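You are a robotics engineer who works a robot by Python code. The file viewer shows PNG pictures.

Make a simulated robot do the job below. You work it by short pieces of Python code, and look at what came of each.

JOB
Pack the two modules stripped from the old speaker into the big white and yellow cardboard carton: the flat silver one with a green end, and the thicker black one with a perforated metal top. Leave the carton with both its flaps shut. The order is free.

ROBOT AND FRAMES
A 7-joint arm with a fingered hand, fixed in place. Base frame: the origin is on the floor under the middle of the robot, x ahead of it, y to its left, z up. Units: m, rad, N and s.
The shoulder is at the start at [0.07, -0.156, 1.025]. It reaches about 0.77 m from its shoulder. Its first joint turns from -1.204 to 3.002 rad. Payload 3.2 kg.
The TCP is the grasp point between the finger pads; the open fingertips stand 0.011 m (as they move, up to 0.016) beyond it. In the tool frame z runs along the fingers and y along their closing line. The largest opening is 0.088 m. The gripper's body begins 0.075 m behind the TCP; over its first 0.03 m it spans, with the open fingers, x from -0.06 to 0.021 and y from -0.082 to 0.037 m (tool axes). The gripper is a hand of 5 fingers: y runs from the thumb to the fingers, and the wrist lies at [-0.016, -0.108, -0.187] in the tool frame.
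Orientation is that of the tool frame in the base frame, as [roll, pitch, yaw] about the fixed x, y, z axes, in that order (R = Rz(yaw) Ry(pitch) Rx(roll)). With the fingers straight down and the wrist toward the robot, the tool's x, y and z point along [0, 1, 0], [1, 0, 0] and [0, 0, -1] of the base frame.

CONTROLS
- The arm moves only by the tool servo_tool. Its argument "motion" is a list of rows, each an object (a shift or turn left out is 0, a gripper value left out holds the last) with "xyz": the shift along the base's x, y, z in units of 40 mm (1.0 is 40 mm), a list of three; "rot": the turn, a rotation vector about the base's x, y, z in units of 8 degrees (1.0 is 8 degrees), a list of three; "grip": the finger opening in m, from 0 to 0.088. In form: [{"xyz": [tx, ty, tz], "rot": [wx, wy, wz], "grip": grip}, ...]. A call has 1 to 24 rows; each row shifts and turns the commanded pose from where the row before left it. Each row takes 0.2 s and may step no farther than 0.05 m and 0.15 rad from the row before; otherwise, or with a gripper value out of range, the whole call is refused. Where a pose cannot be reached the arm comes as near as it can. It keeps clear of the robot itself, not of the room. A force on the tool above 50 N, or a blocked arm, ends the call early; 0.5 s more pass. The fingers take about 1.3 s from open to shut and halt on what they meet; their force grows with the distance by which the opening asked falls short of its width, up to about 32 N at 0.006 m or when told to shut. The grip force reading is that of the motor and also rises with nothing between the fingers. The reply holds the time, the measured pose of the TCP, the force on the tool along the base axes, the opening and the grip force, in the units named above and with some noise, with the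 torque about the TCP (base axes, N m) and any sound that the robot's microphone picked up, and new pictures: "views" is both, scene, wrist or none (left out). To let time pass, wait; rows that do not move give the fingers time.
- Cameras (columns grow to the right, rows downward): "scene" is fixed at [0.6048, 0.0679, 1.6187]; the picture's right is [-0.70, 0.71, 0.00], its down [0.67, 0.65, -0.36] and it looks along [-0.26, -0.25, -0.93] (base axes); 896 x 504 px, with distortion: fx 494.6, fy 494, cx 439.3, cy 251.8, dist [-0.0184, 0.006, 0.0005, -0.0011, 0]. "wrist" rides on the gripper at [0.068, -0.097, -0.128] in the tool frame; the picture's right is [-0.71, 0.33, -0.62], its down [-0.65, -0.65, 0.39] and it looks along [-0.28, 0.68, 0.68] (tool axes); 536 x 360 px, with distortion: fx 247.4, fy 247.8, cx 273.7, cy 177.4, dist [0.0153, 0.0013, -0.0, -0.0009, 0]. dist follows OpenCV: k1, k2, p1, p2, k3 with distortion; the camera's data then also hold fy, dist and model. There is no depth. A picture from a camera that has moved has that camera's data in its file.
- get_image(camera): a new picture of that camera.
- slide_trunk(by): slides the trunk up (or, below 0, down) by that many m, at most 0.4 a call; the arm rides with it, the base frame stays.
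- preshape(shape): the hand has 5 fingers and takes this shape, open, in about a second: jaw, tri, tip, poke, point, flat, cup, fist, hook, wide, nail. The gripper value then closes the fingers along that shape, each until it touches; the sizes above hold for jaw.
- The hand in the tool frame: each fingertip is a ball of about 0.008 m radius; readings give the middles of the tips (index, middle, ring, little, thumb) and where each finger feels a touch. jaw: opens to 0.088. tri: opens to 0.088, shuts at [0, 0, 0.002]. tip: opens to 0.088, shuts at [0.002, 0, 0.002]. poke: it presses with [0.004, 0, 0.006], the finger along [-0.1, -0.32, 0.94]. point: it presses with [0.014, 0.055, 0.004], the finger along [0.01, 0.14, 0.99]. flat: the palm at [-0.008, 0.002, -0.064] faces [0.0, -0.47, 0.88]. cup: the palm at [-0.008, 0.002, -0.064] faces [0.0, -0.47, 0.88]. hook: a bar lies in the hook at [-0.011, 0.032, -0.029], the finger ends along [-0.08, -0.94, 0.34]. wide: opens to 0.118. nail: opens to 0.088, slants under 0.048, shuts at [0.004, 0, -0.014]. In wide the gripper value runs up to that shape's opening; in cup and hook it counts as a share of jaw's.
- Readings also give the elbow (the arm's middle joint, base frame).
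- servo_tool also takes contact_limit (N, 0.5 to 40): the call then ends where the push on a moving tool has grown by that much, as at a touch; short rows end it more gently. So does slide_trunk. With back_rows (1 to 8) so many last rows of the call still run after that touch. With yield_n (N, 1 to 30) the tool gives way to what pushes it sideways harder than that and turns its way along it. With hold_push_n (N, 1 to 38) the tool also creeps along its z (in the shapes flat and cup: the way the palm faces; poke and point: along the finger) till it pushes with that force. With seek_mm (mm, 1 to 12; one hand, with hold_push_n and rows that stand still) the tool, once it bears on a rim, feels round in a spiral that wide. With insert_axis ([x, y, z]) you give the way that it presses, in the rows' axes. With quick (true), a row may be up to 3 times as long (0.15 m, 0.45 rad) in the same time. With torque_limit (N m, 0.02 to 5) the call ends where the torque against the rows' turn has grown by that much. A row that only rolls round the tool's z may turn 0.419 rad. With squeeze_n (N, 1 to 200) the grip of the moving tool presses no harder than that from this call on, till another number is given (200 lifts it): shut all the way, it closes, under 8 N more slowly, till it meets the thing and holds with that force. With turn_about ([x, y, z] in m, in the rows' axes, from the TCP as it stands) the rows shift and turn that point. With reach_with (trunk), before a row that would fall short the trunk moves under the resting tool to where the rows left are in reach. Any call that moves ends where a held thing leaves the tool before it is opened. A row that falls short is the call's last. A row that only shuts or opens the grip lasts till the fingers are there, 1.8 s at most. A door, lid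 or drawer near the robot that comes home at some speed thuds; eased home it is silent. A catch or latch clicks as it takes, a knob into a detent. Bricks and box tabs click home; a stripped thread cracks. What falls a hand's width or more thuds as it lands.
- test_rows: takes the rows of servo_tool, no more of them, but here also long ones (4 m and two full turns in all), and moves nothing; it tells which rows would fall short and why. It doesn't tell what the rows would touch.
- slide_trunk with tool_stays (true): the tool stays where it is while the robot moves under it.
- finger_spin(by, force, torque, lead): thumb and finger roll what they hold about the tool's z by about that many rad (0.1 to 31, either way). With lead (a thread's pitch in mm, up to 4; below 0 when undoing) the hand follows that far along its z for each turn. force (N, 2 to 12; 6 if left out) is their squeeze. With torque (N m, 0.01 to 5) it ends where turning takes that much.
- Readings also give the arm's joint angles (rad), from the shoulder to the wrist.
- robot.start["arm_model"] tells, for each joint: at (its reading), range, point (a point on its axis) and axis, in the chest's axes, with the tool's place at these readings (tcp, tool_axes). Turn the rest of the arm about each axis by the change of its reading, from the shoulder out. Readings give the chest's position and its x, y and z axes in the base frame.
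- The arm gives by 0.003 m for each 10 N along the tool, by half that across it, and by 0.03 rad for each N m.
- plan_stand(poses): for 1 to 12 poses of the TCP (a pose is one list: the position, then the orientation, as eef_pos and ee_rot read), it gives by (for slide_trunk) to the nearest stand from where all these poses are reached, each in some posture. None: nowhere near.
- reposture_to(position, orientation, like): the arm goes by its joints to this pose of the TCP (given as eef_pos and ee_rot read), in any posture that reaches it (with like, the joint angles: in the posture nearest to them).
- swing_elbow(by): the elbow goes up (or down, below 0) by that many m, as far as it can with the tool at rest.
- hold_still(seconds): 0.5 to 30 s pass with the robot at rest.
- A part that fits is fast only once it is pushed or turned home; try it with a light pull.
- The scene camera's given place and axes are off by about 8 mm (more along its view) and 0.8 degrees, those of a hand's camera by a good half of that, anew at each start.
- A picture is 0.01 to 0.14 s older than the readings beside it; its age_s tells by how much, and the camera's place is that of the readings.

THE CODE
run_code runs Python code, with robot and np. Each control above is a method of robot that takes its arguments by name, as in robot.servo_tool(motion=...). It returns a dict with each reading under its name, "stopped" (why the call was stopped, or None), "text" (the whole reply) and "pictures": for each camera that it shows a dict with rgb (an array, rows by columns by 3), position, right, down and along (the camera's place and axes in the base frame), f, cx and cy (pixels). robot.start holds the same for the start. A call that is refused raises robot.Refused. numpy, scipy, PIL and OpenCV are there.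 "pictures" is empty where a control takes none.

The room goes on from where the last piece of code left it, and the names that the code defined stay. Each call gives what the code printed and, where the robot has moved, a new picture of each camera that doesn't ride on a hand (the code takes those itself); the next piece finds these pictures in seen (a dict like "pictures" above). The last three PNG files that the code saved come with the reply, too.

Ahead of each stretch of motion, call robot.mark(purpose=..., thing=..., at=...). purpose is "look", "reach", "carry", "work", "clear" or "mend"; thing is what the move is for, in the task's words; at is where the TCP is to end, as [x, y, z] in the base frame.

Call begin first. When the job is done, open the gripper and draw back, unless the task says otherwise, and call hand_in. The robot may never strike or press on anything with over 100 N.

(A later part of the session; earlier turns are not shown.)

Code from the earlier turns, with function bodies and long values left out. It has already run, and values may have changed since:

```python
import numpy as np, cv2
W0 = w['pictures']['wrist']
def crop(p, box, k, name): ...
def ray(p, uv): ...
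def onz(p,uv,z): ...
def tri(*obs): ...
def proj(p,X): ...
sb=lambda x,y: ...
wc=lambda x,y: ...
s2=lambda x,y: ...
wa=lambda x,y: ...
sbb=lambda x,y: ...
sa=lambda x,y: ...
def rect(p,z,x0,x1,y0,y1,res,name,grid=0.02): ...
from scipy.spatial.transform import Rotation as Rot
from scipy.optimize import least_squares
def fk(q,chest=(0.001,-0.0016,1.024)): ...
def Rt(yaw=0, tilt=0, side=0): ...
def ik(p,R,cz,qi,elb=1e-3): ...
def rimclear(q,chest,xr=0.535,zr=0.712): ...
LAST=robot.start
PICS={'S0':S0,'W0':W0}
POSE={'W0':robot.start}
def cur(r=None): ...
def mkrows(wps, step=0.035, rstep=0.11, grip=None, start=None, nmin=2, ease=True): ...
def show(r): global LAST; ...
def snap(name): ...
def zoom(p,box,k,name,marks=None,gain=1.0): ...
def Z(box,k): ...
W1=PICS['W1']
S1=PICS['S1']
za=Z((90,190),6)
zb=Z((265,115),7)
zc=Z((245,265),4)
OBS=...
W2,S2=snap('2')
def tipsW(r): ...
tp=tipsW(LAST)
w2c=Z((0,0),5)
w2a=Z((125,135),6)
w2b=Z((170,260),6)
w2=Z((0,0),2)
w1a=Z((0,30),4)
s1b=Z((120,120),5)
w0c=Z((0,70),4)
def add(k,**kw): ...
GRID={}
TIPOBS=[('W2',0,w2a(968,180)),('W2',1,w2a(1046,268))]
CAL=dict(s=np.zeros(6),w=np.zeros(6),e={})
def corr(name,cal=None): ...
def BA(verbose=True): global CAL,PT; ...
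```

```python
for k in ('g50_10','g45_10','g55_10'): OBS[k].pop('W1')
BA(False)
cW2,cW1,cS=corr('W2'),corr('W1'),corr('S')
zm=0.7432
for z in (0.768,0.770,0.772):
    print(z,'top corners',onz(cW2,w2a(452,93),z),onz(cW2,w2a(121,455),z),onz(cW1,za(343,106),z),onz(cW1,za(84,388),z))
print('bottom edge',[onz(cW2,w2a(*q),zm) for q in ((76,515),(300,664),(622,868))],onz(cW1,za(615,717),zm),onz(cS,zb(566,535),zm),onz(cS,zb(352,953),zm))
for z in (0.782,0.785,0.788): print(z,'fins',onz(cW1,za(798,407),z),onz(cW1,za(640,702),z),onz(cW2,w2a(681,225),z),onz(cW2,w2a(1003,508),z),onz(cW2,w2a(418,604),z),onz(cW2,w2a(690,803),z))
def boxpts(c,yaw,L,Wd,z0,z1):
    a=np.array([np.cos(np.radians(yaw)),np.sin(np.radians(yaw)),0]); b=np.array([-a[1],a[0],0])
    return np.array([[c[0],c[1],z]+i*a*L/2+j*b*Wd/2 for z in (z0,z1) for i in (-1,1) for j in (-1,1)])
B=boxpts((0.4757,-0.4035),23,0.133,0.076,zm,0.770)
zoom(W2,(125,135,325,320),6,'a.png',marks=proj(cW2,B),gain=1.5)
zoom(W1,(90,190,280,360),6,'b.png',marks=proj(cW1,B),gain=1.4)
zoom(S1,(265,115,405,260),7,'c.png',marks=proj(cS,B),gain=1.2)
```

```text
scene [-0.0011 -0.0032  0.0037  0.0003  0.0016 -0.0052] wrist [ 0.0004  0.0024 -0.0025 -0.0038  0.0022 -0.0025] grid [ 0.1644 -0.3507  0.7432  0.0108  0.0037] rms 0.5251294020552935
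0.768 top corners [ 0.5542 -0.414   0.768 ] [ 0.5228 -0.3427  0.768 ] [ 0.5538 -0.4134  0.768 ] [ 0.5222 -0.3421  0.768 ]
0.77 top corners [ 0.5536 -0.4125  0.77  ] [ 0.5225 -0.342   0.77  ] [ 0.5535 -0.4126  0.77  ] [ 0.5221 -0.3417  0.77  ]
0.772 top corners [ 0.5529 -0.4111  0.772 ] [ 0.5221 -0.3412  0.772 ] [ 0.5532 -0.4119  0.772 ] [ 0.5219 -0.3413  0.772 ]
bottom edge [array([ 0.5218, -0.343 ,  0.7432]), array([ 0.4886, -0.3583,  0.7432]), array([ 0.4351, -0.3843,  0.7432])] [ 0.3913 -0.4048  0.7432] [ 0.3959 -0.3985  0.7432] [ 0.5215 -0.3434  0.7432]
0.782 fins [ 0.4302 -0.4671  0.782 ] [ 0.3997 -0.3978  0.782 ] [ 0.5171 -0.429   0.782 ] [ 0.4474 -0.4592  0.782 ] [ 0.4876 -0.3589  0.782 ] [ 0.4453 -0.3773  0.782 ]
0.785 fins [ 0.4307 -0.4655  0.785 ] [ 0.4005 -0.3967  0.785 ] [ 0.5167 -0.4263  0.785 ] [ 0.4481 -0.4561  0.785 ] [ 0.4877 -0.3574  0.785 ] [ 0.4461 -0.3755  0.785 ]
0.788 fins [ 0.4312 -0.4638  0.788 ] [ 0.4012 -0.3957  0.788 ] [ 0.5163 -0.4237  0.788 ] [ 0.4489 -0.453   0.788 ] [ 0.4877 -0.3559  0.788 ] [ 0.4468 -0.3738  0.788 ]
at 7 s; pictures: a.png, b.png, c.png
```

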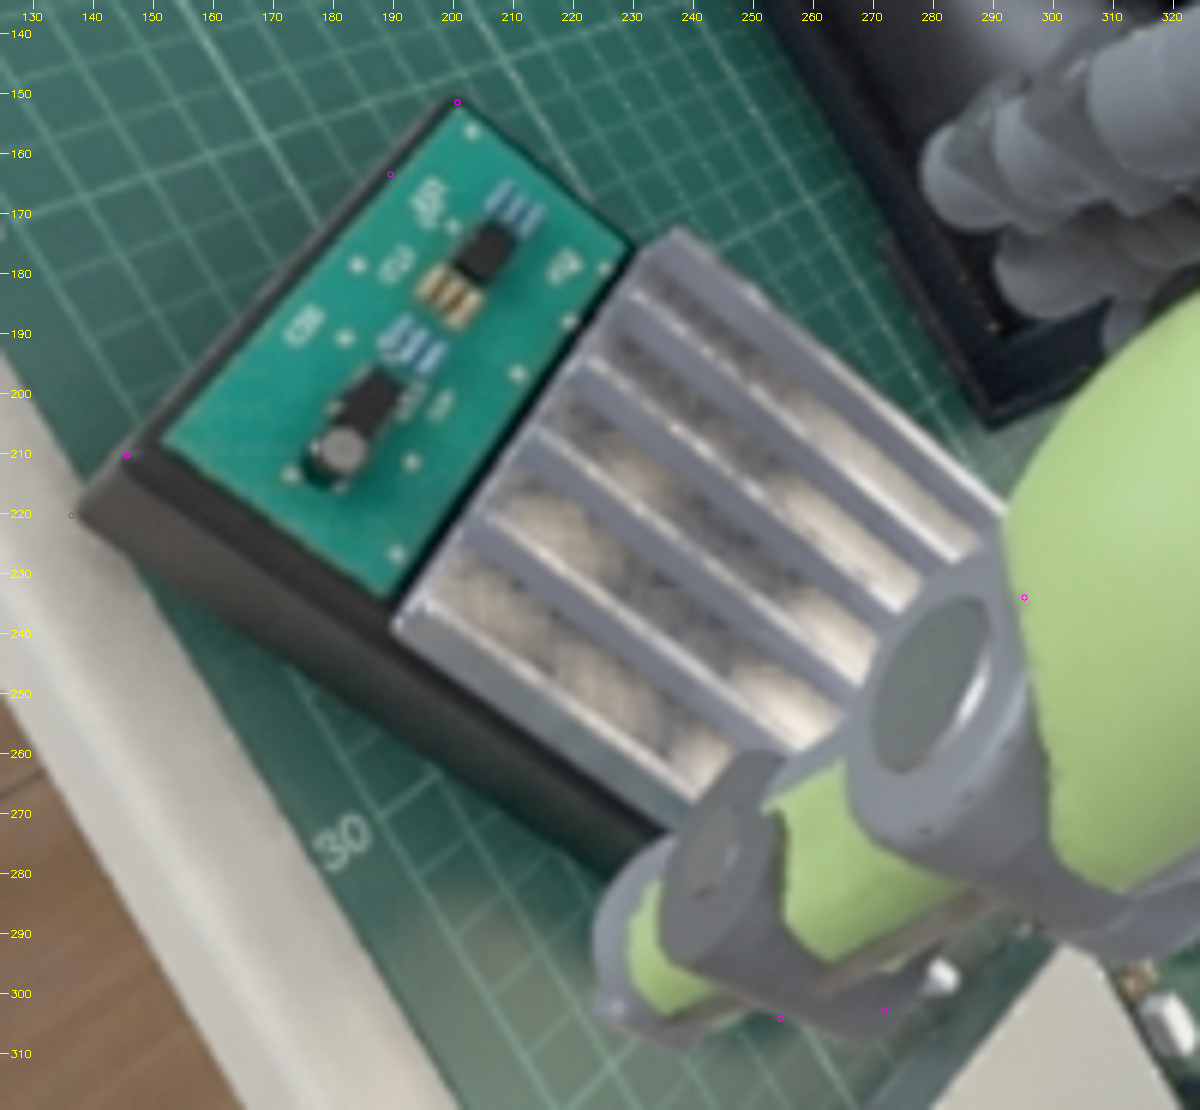

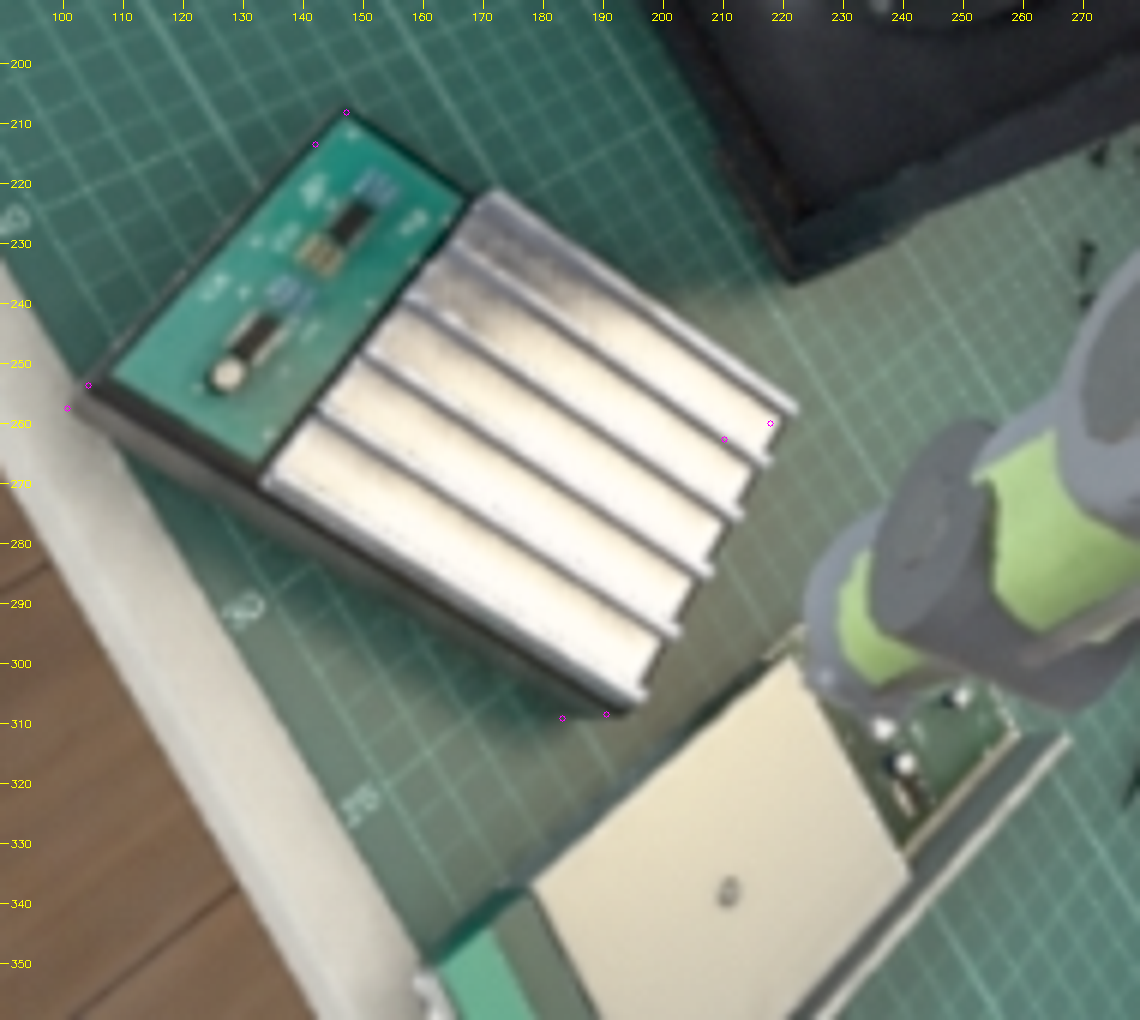

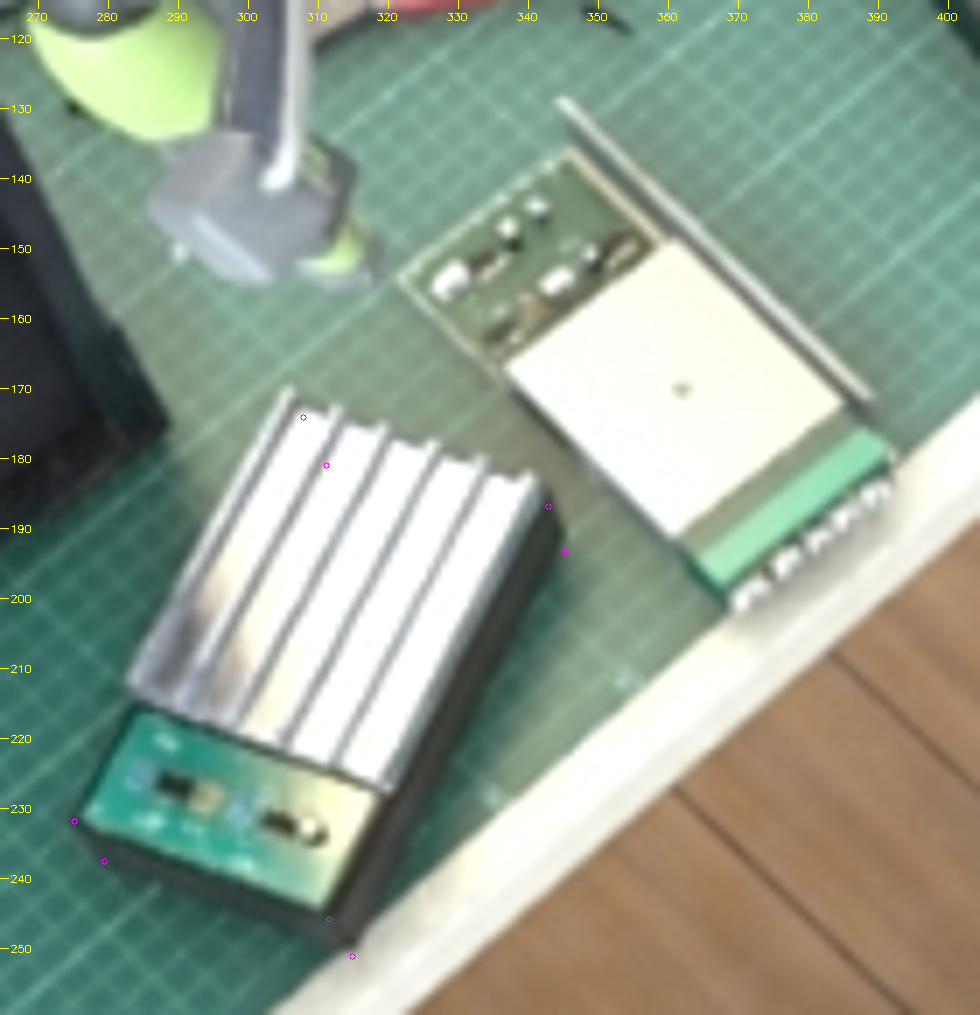

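```python
RB=Rt(24.2-90); G1=np.array([0.4882,-0.4021,0.763])
robot.mark(purpose='reach',thing='black module with the perforated metal top',at=G1.tolist())
show(robot.servo_tool(motion=mkrows([(G1+[0,0,0.05],RB),(G1+[0,0,0.036],RB)],step=0.02)))
r=show(robot.servo_tool(motion=mkrows([(G1,RB)],step=0.012,ease=False),contact_limit=5))
W3,S3=snap('3'); zoom(W3,(130,100,400,340),4,'a.png',gain=1.4)
if r['stopped'] is None:
    r=show(robot.servo_tool(motion=[{'grip':0.0}]))
    print(r['text'])
    W4,S4=snap('4'); zoom(W4,(130,100,400,340),4,'b.png',gain=1.4)
```

```text
stopped None | clock 7.8 | eef_pos [0.489, -0.4029, 0.7992] | ee_rot [-3.134, 0.004, 0.419] | wrist_force [-0.2, -0.3, -0.1] | ft_torque [-0.02, 0.01, -0.02] | gripper_width 0.0878 | gripper_force 0.0 | joint angles [2.724, 1.147, 0.607, 1.644, -1.808, -1.599, 1.412] | elbow [0.1359, -0.3773, 0.9456] | chest position [0.0004, -0.0013, 0.8451] | 
stopped None | clock 9.7 | eef_pos [0.4892, -0.4004, 0.7646] | ee_rot [3.138, -0.001, 0.419] | wrist_force [1.8, -1.6, 1.6] | ft_torque [-0.03, -0.05, 0.02] | gripper_width 0.0879 | gripper_force 0.1 | joint angles [2.716, 1.203, 0.553, 1.726, -1.874, -1.553, 1.482] | elbow [0.1318, -0.3817, 0.9309] | chest position [0.0003, -0.0014, 0.8451] | 
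  >> touch: [[0.0102, 0.0366, -0.017], -, [-0.0299, 0.0373, -0.0172], -, -]
stopped None | clock 10.6 | eef_pos [0.4891, -0.4003, 0.7643] | ee_rot [3.14, -0.001, 0.421] | wrist_force [0.6, -1.5, 2.5] | ft_torque [0.05, -0.01, -0.01] | gripper_width 0.0811 | gripper_force 31.8 | joint angles [2.716, 1.204, 0.553, 1.726, -1.873, -1.553, 1.478] | elbow [0.1356, -0.3826, 0.9291] | chest position [0.0003, -0.0014, 0.8451] | 
  >> touch: [[0.0105, 0.0364, -0.0184], [-0.0097, 0.0398, 0.0037], [-0.0295, 0.0368, -0.0188], [-0.0447, 0.0365, -0.018], [0.0005, -0.0409, 0.0032]]
clock: 10.6
eef_pos: [0.4891, -0.4003, 0.7643]
ee_rot: [3.14, -0.001, 0.421]
wrist_force: [0.6, -1.5, 2.5]
mean force: [0.84, -1.78, 2.02]
ft_torque: [0.05, -0.01, -0.01]
gripper_width: 0.0811
gripper_force: 31.8
shape: jaw
fingertips: [[0.0095, 0.0485, -0.001], [-0.0103, 0.0458, 0.004], [-0.0284, 0.0515, -0.0007], [-0.0452, 0.0431, -0.0179], [-0.0003, -0.0461, 0.0035]]
touch: [[0.0105, 0.0364, -0.0184], [-0.0097, 0.0398, 0.0037], [-0.0295, 0.0368, -0.0188], [-0.0447, 0.0365, -0.018], [0.0005, -0.0409, 0.0032]]
joint angles: [2.716, 1.204, 0.553, 1.726, -1.873, -1.553, 1.478]
elbow: [0.1356, -0.3826, 0.9291]
joints allow a turn about the tool's z of: [1.396, -2.443]
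trunk travel left (down, up): [-0.47, 0.37]
chest position: [0.0003, -0.0014, 0.8451]
chest axes: [[1.0, 0.0, -0.0003], [0.0, 1.0, 0.0019], [0.0003, -0.0019, 1.0]]
at 11 s; pictures: scene, a.png, b.png
```

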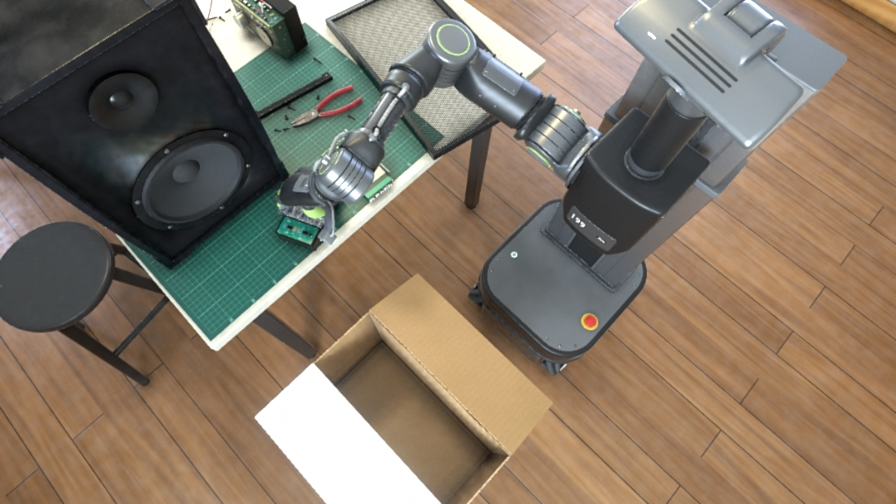

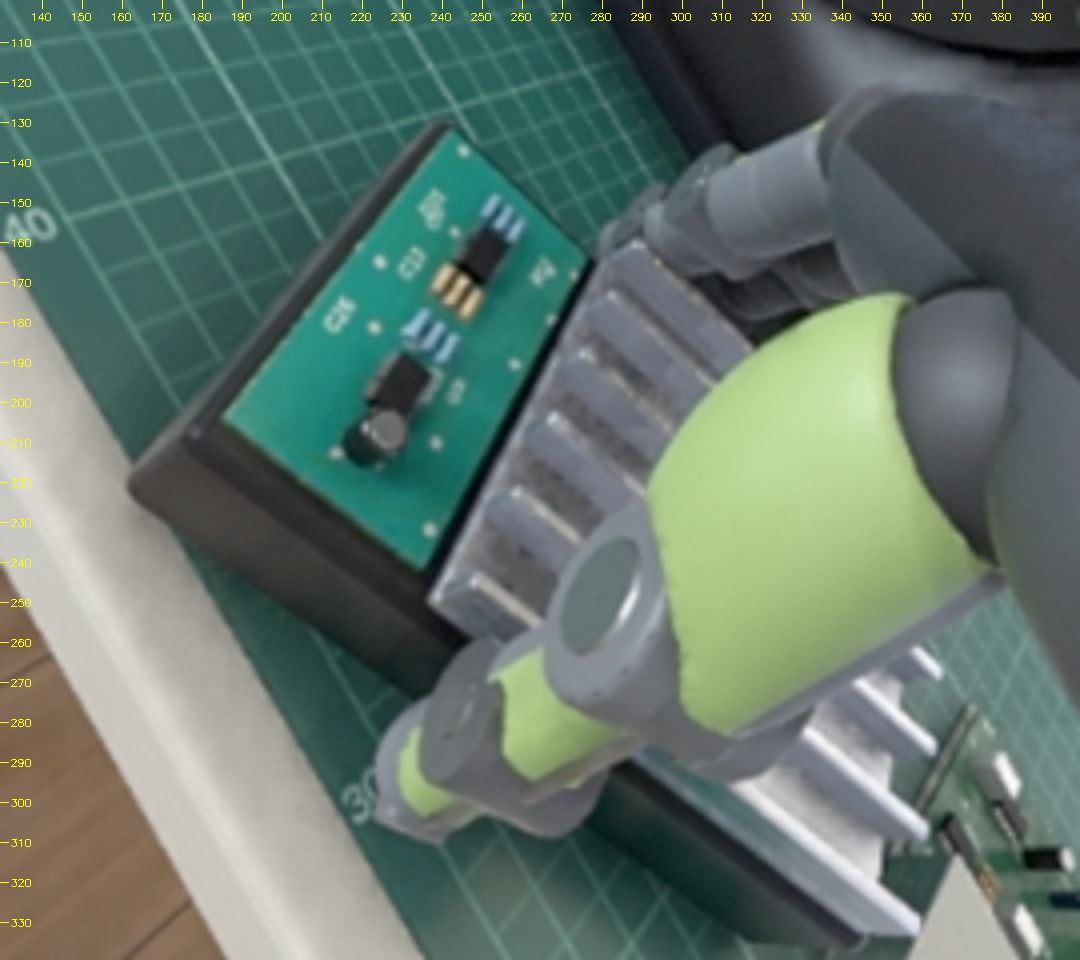

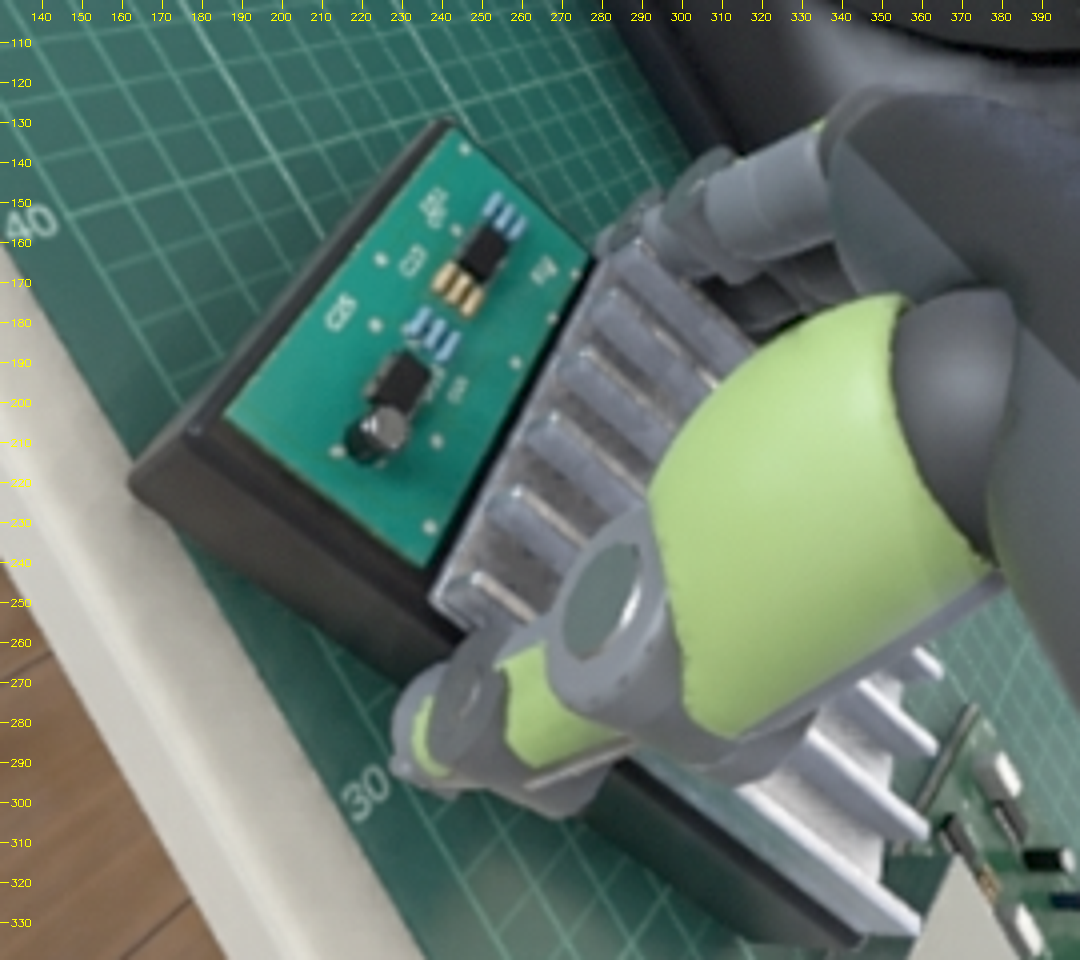

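```python
p,R=cur()
A1=np.array([0.594,-0.098,0.785])
rows=mkrows([(p+[0,0.003,0.035],R),(p+[0.008,0.04,0.065],Rt(-60)),((0.57,-0.17,0.82),Rt(-10)),(A1,Rt(0))],step=0.03,rstep=0.1)
print(len(rows),robot.test_rows(motion=rows)['text'])
robot.mark(purpose='carry',thing='black module with the perforated metal top',at=[0.625,-0.098,0.51])
r=show(robot.servo_tool(motion=rows)); print(r['fingertips'])
W5,S5=snap('5'); zoom(W5,(0,0,536,360),2,'a.png',gain=1.3); zoom(S5,(245,180,565,504),3,'b.png',gain=1.2)
```

```text
16 every row is in reach
fingertips at the last pose, as now bent (base frame): [[0.642, -0.09, 0.784], [0.638, -0.109, 0.779], [0.644, -0.127, 0.784], [0.636, -0.144, 0.801], [0.547, -0.099, 0.779]]
stopped None | clock 15.1 | eef_pos [0.5938, -0.0971, 0.7824] | ee_rot [3.14, 0.001, 1.577] | wrist_force [-0.4, 0.2, -3.5] | ft_torque [0.05, -0.02, -0.01] | gripper_width 0.0795 | gripper_force 32.2 | joint angles [2.32, 0.651, 0.958, 1.546, -1.463, -1.021, 0.834] | elbow [0.2373, -0.2863, 0.9781] | chest position [0.0008, -0.0006, 0.8455] | 
  >> touch: [[0.0103, 0.0362, -0.0174], [-0.0103, 0.0388, 0.0041], [-0.0292, 0.0359, -0.0177], [-0.0448, 0.0374, -0.0177], [0.0001, -0.0416, 0.0009]]
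[[0.0091, 0.0464, 0.0001], [-0.0092, 0.0434, 0.0039], [-0.0275, 0.0458, 0.0001], [-0.0441, 0.0421, -0.017], [-0.0003, -0.0461, 0.0035]]
at 15 s; pictures: scene, a.png, b.png
```

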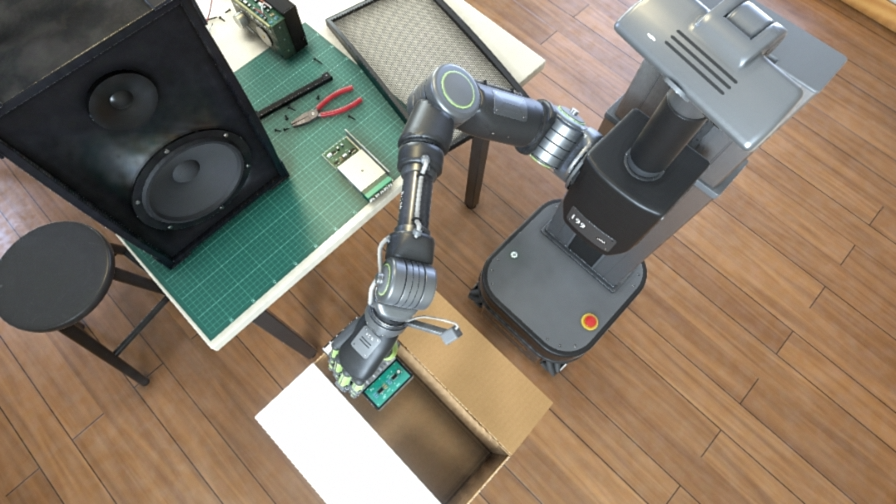

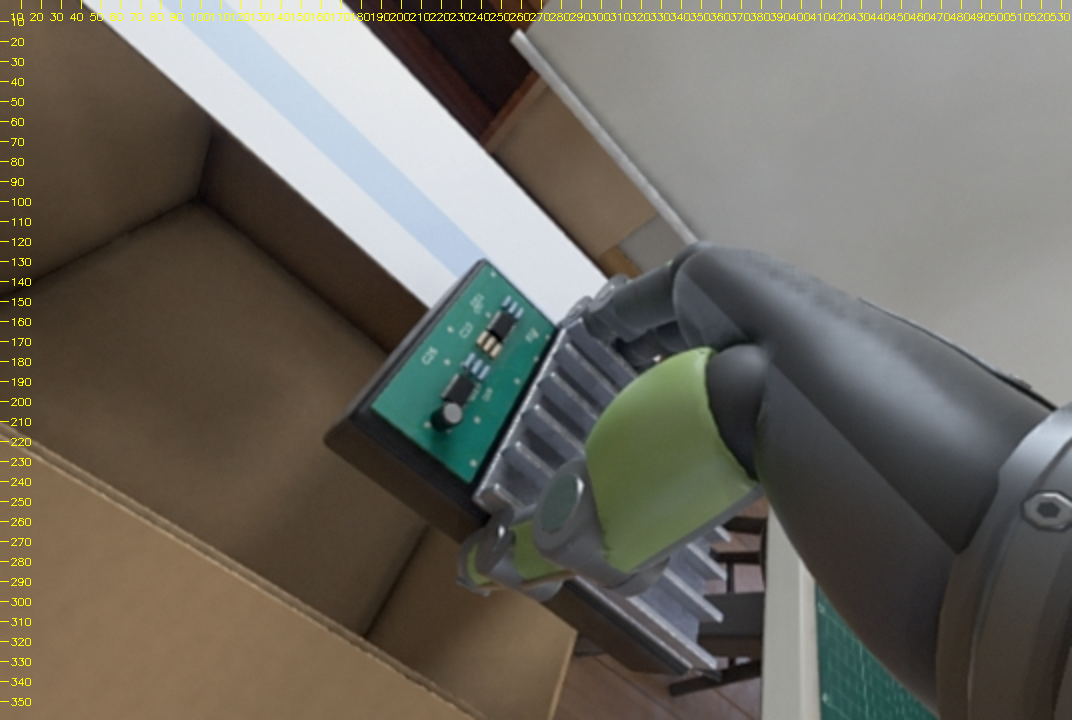

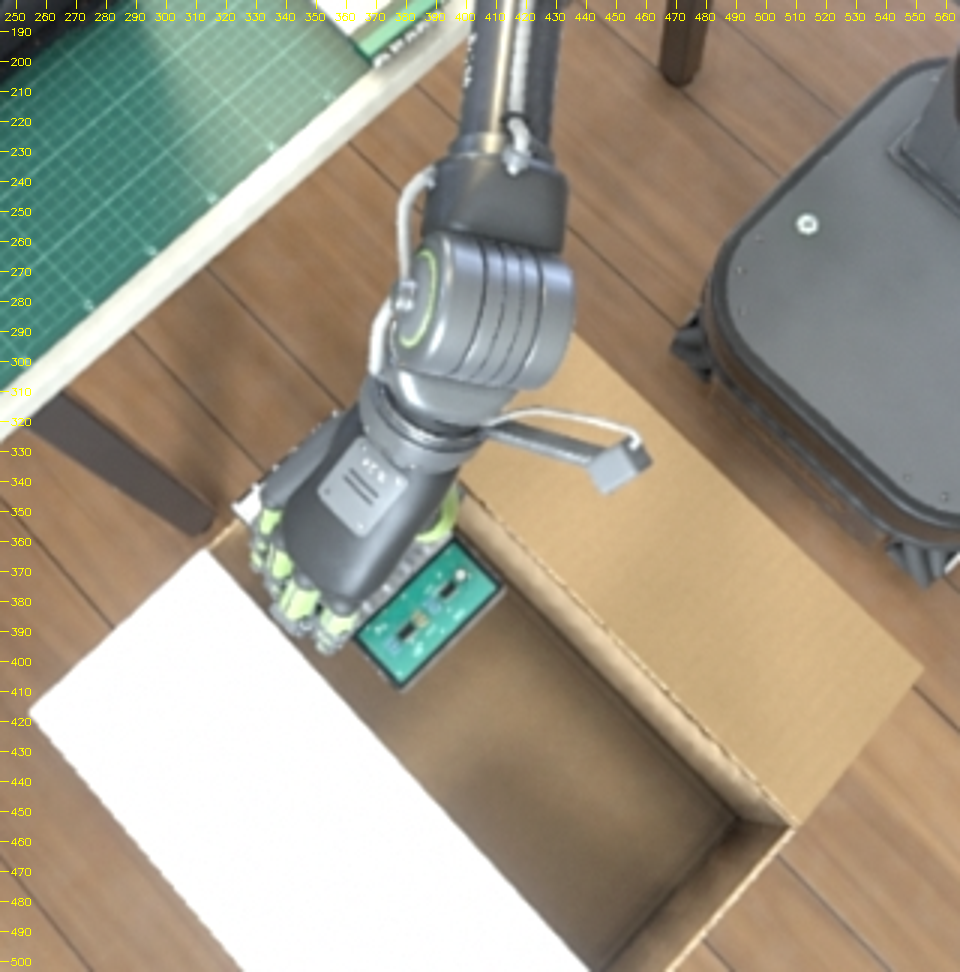

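```python
zoom(W5,(0,0,300,200),4,'a.png',gain=1.8)
zoom(W5,(0,190,320,360),4,'b.png',gain=1.6)
zoom(S5,(350,200,480,370),6,'c.png',gain=1.2)
```

```text
at 15 s; pictures: a.png, b.png, c.png
```

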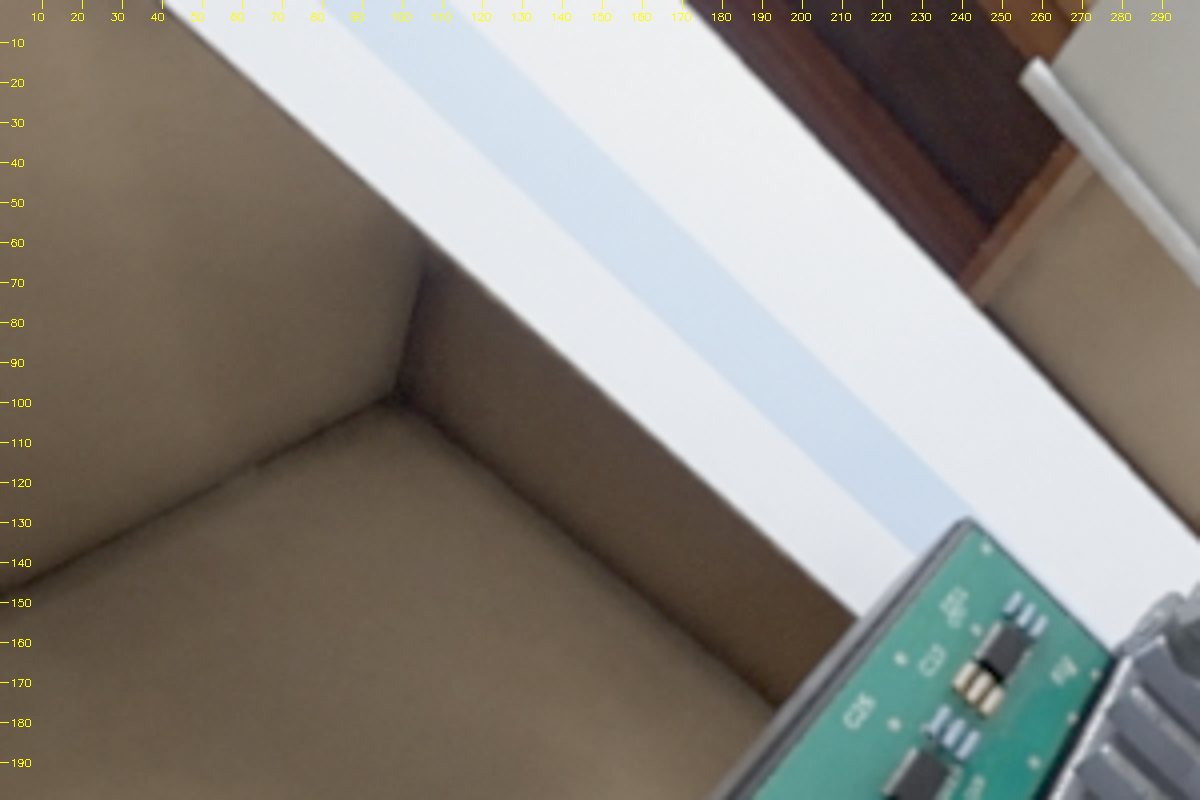

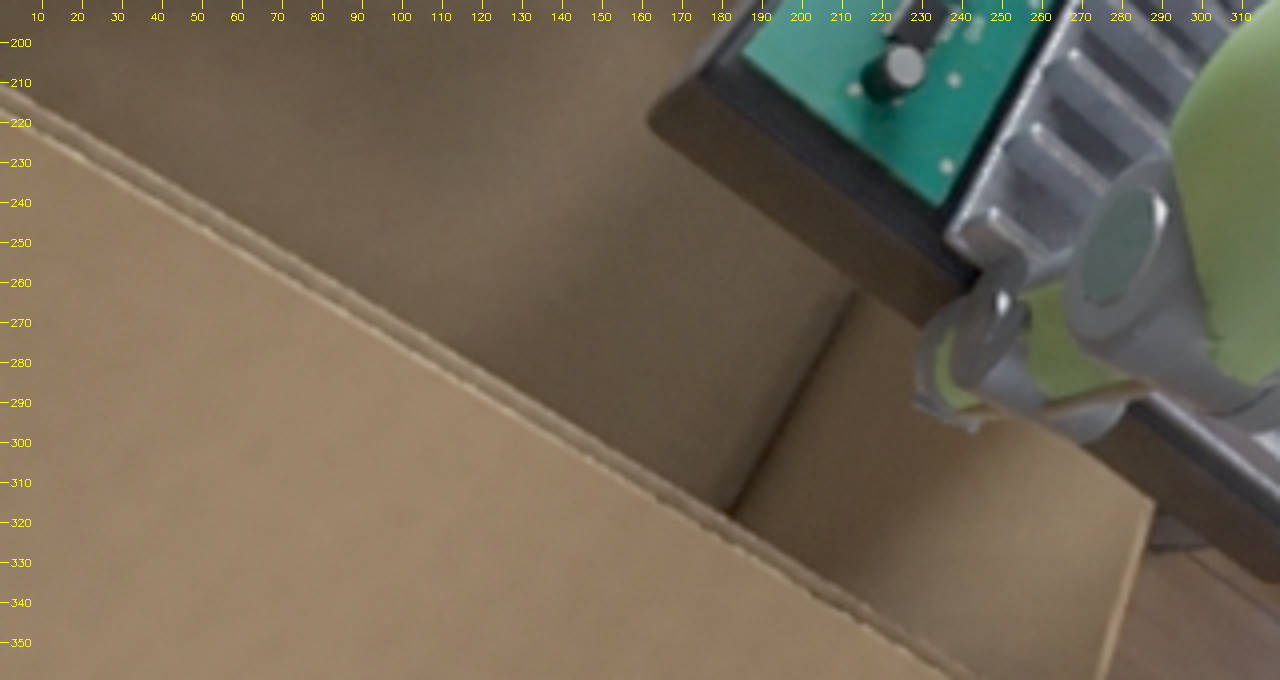

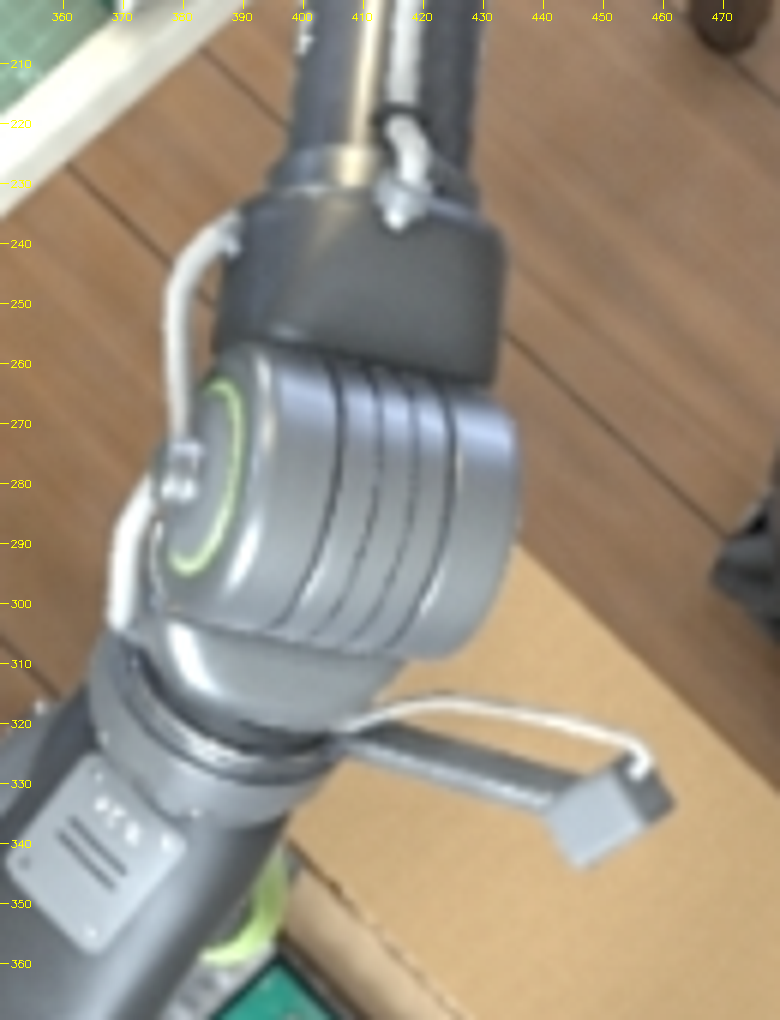

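```python
PICS['W5']=W5
w5a=Z((0,0),4); w5b=Z((0,190),4)
LO={ # line name: [(cam,uv)]
 'white':[('W5',w5a(166,0)),('W5',w5a(430,236)),('W5',w5a(858,617)),('W0',w0c(298,179)),('W0',w0c(983,708)),('S',zc(273,389)),('S',zc(789,955))],
 'far':[('W5',w5a(686,0)),('W5',w5a(1199,540)),('W0',w0c(543,43)),('W0',w0c(1078,516)),('S',zc(38,609)),('S',zc(326,955))],
 'nearin':[('W5',w5b(0,84)),('W5',w5b(730,512)),('W5',w5b(978,679)),('W0',w0c(0,468)),('W0',w0c(697,892)),('S',zc(1055,761)),('S',zc(497,190))],
 'rightrim':[('W5',w5b(1156,505)),('W5',w5b(1108,679)),('W0',w0c(841,990)),('S',zc(495,183)),('S',zc(277,385))],
 'leftrim':[('W0',w0c(0,343)),('W0',w0c(296,182)),('S',zc(1064,764)),('S',zc(897,955))],
 'fl_left':[('W5',w5a(0,596)),('W5',w5a(395,397)),('W0',w0c(125,537)),('W0',w0c(448,307)),('S',zc(984,752)),('S',zc(816,955))],
 'fl_right':[('W5',w5b(731,511)),('W5',w5b(856,293)),('W0',w0c(697,891)),('W0',w0c(866,628)),('S',zc(550,302)),('S',zc(362,483))],
 'fl_far':[('W5',w5a(398,398)),('W5',w5a(778,706))],
 'fl_near':[('S',zc(550,302)),('S',zc(984,752))],
}
def lines(x):
    xn,xw,xf,yr,yl,zr,zw,zf,th=x; t=0.004
    Rz=Rot.from_euler('z',th).as_matrix(); c=np.array([0.66,0,0])
    T=lambda p:c+Rz@(np.array(p)-c); ex,ey=Rz[:,0],Rz[:,1]
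    return {'white':(T((xw,0,zw)),ey),'far':(T((xf,0,zw)),ey),'nearin':(T((xn,0,zr)),ey),'rightrim':(T((0.6,yr,zr)),ex),'leftrim':(T((0.6,yl,zr)),ex),
      'fl_left':(T((0.6,yl-t,zf)),ex),'fl_right':(T((0.6,yr+t,zf)),ex),'fl_far':(T((xf-t,0,zf)),ey),'fl_near':(T((xn,0,zf)),ey)}
def fc(x):
    L=lines(x); r=[]
    for k,o in LO.items():
        for c,uv in o:
            o_,d=ray(corr(c),uv); n=np.cross(d,L[k][1]); n/=np.linalg.norm(n); r.append((L[k][0]-o_)@n)
    return np.array(r)
rr=least_squares(fc,[0.53,0.661,0.794,-0.193,0.165,0.712,0.714,0.47,0],x_scale=0.01)
print('xn,xw,xf,yr,yl,zr,zw,zf,th',rr.x); print((rr.fun*1000).round(1))
cS=corr('S')
for z in (0.67,0.68,0.69,0.70): print(z,[onz(cS,zc(*q),z) for q in ((691,31),(1233,550))])
t_,R_,pts,ax=fk(LAST['joint angles'],LAST['chest position']); print(t_,pts[5],pts[3],ax[5])
```

```text
xn,xw,xf,yr,yl,zr,zw,zf,th [ 0.5288  0.6614  0.7957 -0.1947  0.1649  0.7092  0.7123  0.4558 -0.0032]
[ 0.3  0.8  1.3 -1.1 -1.3 -0.3  0.5 -0.2  0.1 -0.6 -0.5  0.8  0.9  2.4
  1.   2.6  0.1 -2.4  0.3  0.9  0.4  0.1  0.7 -0.8 -1.   0.4  1.2 -0.5
 -0.5  0.5 -0.7  1.3  0.7 -3.6  1.2  1.1  0.8  1.2 -0.8 -1.  -0.6  0.5
 -1.3 -1.9 -3. ]
0.67 [array([ 0.3995, -0.1943,  0.67  ]), array([0.401 , 0.1637, 0.67  ])]
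0.68 [array([ 0.4016, -0.1916,  0.68  ]), array([0.4032, 0.1627, 0.68  ])]
0.69 [array([ 0.4038, -0.1889,  0.69  ]), array([0.4053, 0.1616, 0.69  ])]
0.7 [array([ 0.4059, -0.1861,  0.7   ]), array([0.4074, 0.1606, 0.7   ])]
[ 0.5933 -0.0966  0.7864] [ 0.4844 -0.1128  0.9726] [ 0.2361 -0.2875  0.9784] [ 0.5925 -0.6672  0.4514]
at 15 s; pictures: none, as the robot has not moved
```

```python
def outline(wf=0.060,wt=0.059,obj=None):
    poly=[(-wt+0.004,0.010),(-wt,0.003),(-wt,-0.08),(-0.083,-0.099),(-0.101,-0.123)]
    poly2=[(wf-0.006,0.011),(wf,0.003),(wf,-0.045),(0.048,-0.065),(0.037,-0.078),(0.02,-0.105),(-0.031,-0.139),(-0.05,-0.163)]
    P=[]
    for pl in (poly,poly2):
        for a,b in zip(pl[:-1],pl[1:]): P+=list(np.linspace(a,b,12))
    th=np.linspace(0,2*np.pi,30)
    P+=list(np.c_[-0.104+0.017*np.cos(th),-0.135+0.017*np.sin(th)])
    P+=list(np.c_[-0.108+0.036*np.cos(th),-0.187+0.036*np.sin(th)])
    if obj: P+=[(obj[0],obj[2]),(obj[1],obj[2])]
    return np.array(P)
XN,XW,ZR,ZF=0.529,0.6615,0.712,0.457
def clear2(P,x,z,tilt):
    c,s=np.cos(np.radians(tilt)),np.sin(np.radians(tilt))
    X=x+P[:,0]*c-P[:,1]*s; Zz=z-P[:,0]*s-P[:,1]*c
    dn=np.where(Zz<ZR,X-XN,np.where(X>XN,np.hypot(X-XN,Zz-ZR),Zz-ZR))
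    dz=np.maximum(np.maximum(Zz-ZR-0.001,ZR-0.005-Zz),0)
    df=np.where(X<XW,np.hypot(XW-X,dz),np.where(dz>0.004,dz,XW-X))
    return dn.min(),df.min()
HP=outline(0.058,0.058,(-0.041,0.037,0.022))
for z in np.arange(0.76,0.49,-0.02):
    best=[]
    for tl in (0,5,10,15,20,25):
        xs=np.arange(0.57,0.66,0.001); v=[min(clear2(HP,x,z,tl)) for x in xs]; i=int(np.argmax(v)); best.append('%d:%.3f/%4.1f'%(tl,xs[i],v[i]*1000))
    print('%.2f'%z,'  '.join(best))
for (p,R) in [((x,-0.098,0.50),Rt(0,tl)) for x,tl in ((0.60,26),(0.61,26),(0.62,26),(0.625,22))]:
    for cz in (0.82,0.845):
        q,e=ik(np.array(p),R,cz,np.array([1.6,0,0,0.7,0,-1,0]))
        print(p,cz,round(e,4),q.round(2),[np.round(v,3).tolist() for v in rimclear(q,(0.001,-0.0016,cz),0.528,0.711)])
```

```text
0.76 0:0.597/37.2  5:0.593/36.1  10:0.588/36.4  15:0.581/38.0  20:0.570/41.3  25:0.570/44.8
0.74 0:0.595/21.6  5:0.592/21.6  10:0.589/20.8  15:0.587/21.3  20:0.584/23.1  25:0.581/26.0
0.72 0:0.595/ 9.4  5:0.594/10.0  10:0.592/11.0  15:0.589/13.4  20:0.588/13.0  25:0.587/12.6
0.70 0:0.595/ 8.0  5:0.595/ 7.1  10:0.593/ 6.4  15:0.592/ 5.9  20:0.589/ 5.3  25:0.587/ 4.4
0.68 0:0.595/ 8.0  5:0.594/ 6.6  10:0.592/ 4.7  15:0.590/ 3.8  20:0.588/ 3.5  25:0.587/ 3.2
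0.66 0:0.595/ 8.0  5:0.595/ 7.2  10:0.593/ 6.4  15:0.592/ 5.5  20:0.590/ 4.8  25:0.588/ 4.7
0.64 0:0.600/13.0  5:0.599/11.1  10:0.597/10.4  15:0.595/ 9.2  20:0.593/ 8.3  25:0.590/ 6.5
0.62 0:0.619/ 9.5  5:0.609/13.6  10:0.602/15.1  15:0.599/12.6  20:0.595/10.5  25:0.591/ 8.0
0.60 0:0.634/ 6.2  5:0.621/12.0  10:0.610/14.6  15:0.602/16.2  20:0.600/14.7  25:0.596/13.1
0.58 0:0.659/ 8.7  5:0.646/10.6  10:0.632/13.8  15:0.618/17.7  20:0.606/21.5  25:0.602/18.5
0.56 0:0.660/ 5.9  5:0.657/19.2  10:0.645/19.4  15:0.632/20.8  20:0.619/22.9  25:0.607/24.2
0.54 0:0.660/-7.8  5:0.660/10.8  10:0.654/23.8  15:0.638/25.9  20:0.624/26.3  25:0.610/26.7
0.52 0:0.660/-12.8  5:0.660/ 4.7  10:0.660/22.2  15:0.646/27.3  20:0.628/29.1  25:0.614/30.0
0.50 0:0.660/-12.8  5:0.660/ 3.7  10:0.660/21.2  15:0.651/30.2  20:0.633/30.3  25:0.614/30.3
(0.6, -0.098, 0.5) 0.82 0.0 [ 1.83 -0.08  0.02  0.83 -0.02 -0.8   0.09] [0.035, 0.046, 0.057, 33.051, [0.585, -0.114, 0.715]]
(0.6, -0.098, 0.5) 0.845 0.0 [ 1.74 -0.08  0.01  0.76 -0.02 -0.79  0.1 ] [0.035, 0.046, 0.057, 33.913, [0.585, -0.114, 0.715]]
(0.61, -0.098, 0.5) 0.82 0.0 [ 1.76 -0.08  0.02  0.71 -0.02 -0.86  0.09] [0.037, 0.056, 0.067, 29.56, [0.595, -0.114, 0.715]]
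(0.61, -0.098, 0.5) 0.845 0.0 [ 1.67 -0.08  0.01  0.62 -0.02 -0.86  0.09] [0.037, 0.056, 0.067, 29.89, [0.595, -0.114, 0.715]]
(0.62, -0.098, 0.5) 0.82 0.0 [ 1.67 -0.08  0.01  0.53 -0.02 -0.95  0.09] [0.036, 0.068, 0.077, 24.888, [0.605, -0.114, 0.715]]
(0.62, -0.098, 0.5) 0.845 0.0 [ 1.54 -0.08 -0.    0.38 -0.02 -0.97  0.09] [0.034, 0.07, 0.077, 23.361, [0.605, -0.114, 0.715]]
(0.625, -0.098, 0.5) 0.82 0.0 [ 1.76 -0.08  0.02  0.7  -0.03 -0.79  0.1 ] [0.035, 0.058, 0.067, 29.595, [0.595, -0.114, 0.714]]
(0.625, -0.098, 0.5) 0.845 0.0 [ 1.66 -0.08  0.01  0.61 -0.03 -0.79  0.1 ] [0.036, 0.056, 0.067, 29.862, [0.595, -0.114, 0.714]]
at 15 s; pictures: none, as the robot has not moved
```

```python
y1=-0.098
wp=[((x,y1,z),Rt(0,t)) for z,x,t in ((0.74,0.595,0),(0.668,0.595,0),(0.64,0.599,4),(0.62,0.602,10),(0.60,0.603,15),(0.58,0.607,20),(0.56,0.609,24))]
rows=mkrows(wp,step=0.014,rstep=0.06,ease=False)
print(len(rows),robot.test_rows(motion=rows)['text'])
r=show(robot.servo_tool(motion=rows,contact_limit=4))
print(rimclear(r['joint angles'],r['chest position'],0.528,0.711))
W6,S6=snap('6'); zoom(W6,(0,0,536,360),2,'a.png',gain=1.6); zoom(S6,(245,180,565,504),3,'b.png',gain=1.2)
```

```text
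17 every row is in reach
fingertips at the last pose, as now bent (base frame): [[0.65, -0.091, 0.542], [0.647, -0.11, 0.539], [0.65, -0.127, 0.542], [0.653, -0.145, 0.559], [0.565, -0.1, 0.576]]
stopped None | clock 24.5 | eef_pos [0.606, -0.1002, 0.5601] | ee_rot [-2.727, -0.002, 1.57] | wrist_force [0.2, 0.5, -3.0] | ft_torque [0.03, 0.03, -0.01] | gripper_width 0.0775 | gripper_force 32.4 | joint angles [1.726, 0.353, 0.958, 0.93, -1.215, -1.025, 0.503] | elbow [0.3121, -0.2228, 0.8619] | chest position [0.0014, -0.0004, 0.8435] | 
  >> touch: [[0.0103, 0.0385, -0.0174], [-0.0097, 0.0395, 0.0035], [-0.029, 0.0371, -0.0174], [-0.0453, 0.037, -0.0158], [0.0002, -0.0397, 0.0011]]
(np.float64(0.08137948798694551), np.float64(0.03), np.float64(0.08584810904932472), np.float64(19.487895696721022), array([ 0.5832, -0.1166,  0.7768]))
at 24 s; pictures: scene, a.png, b.png
```

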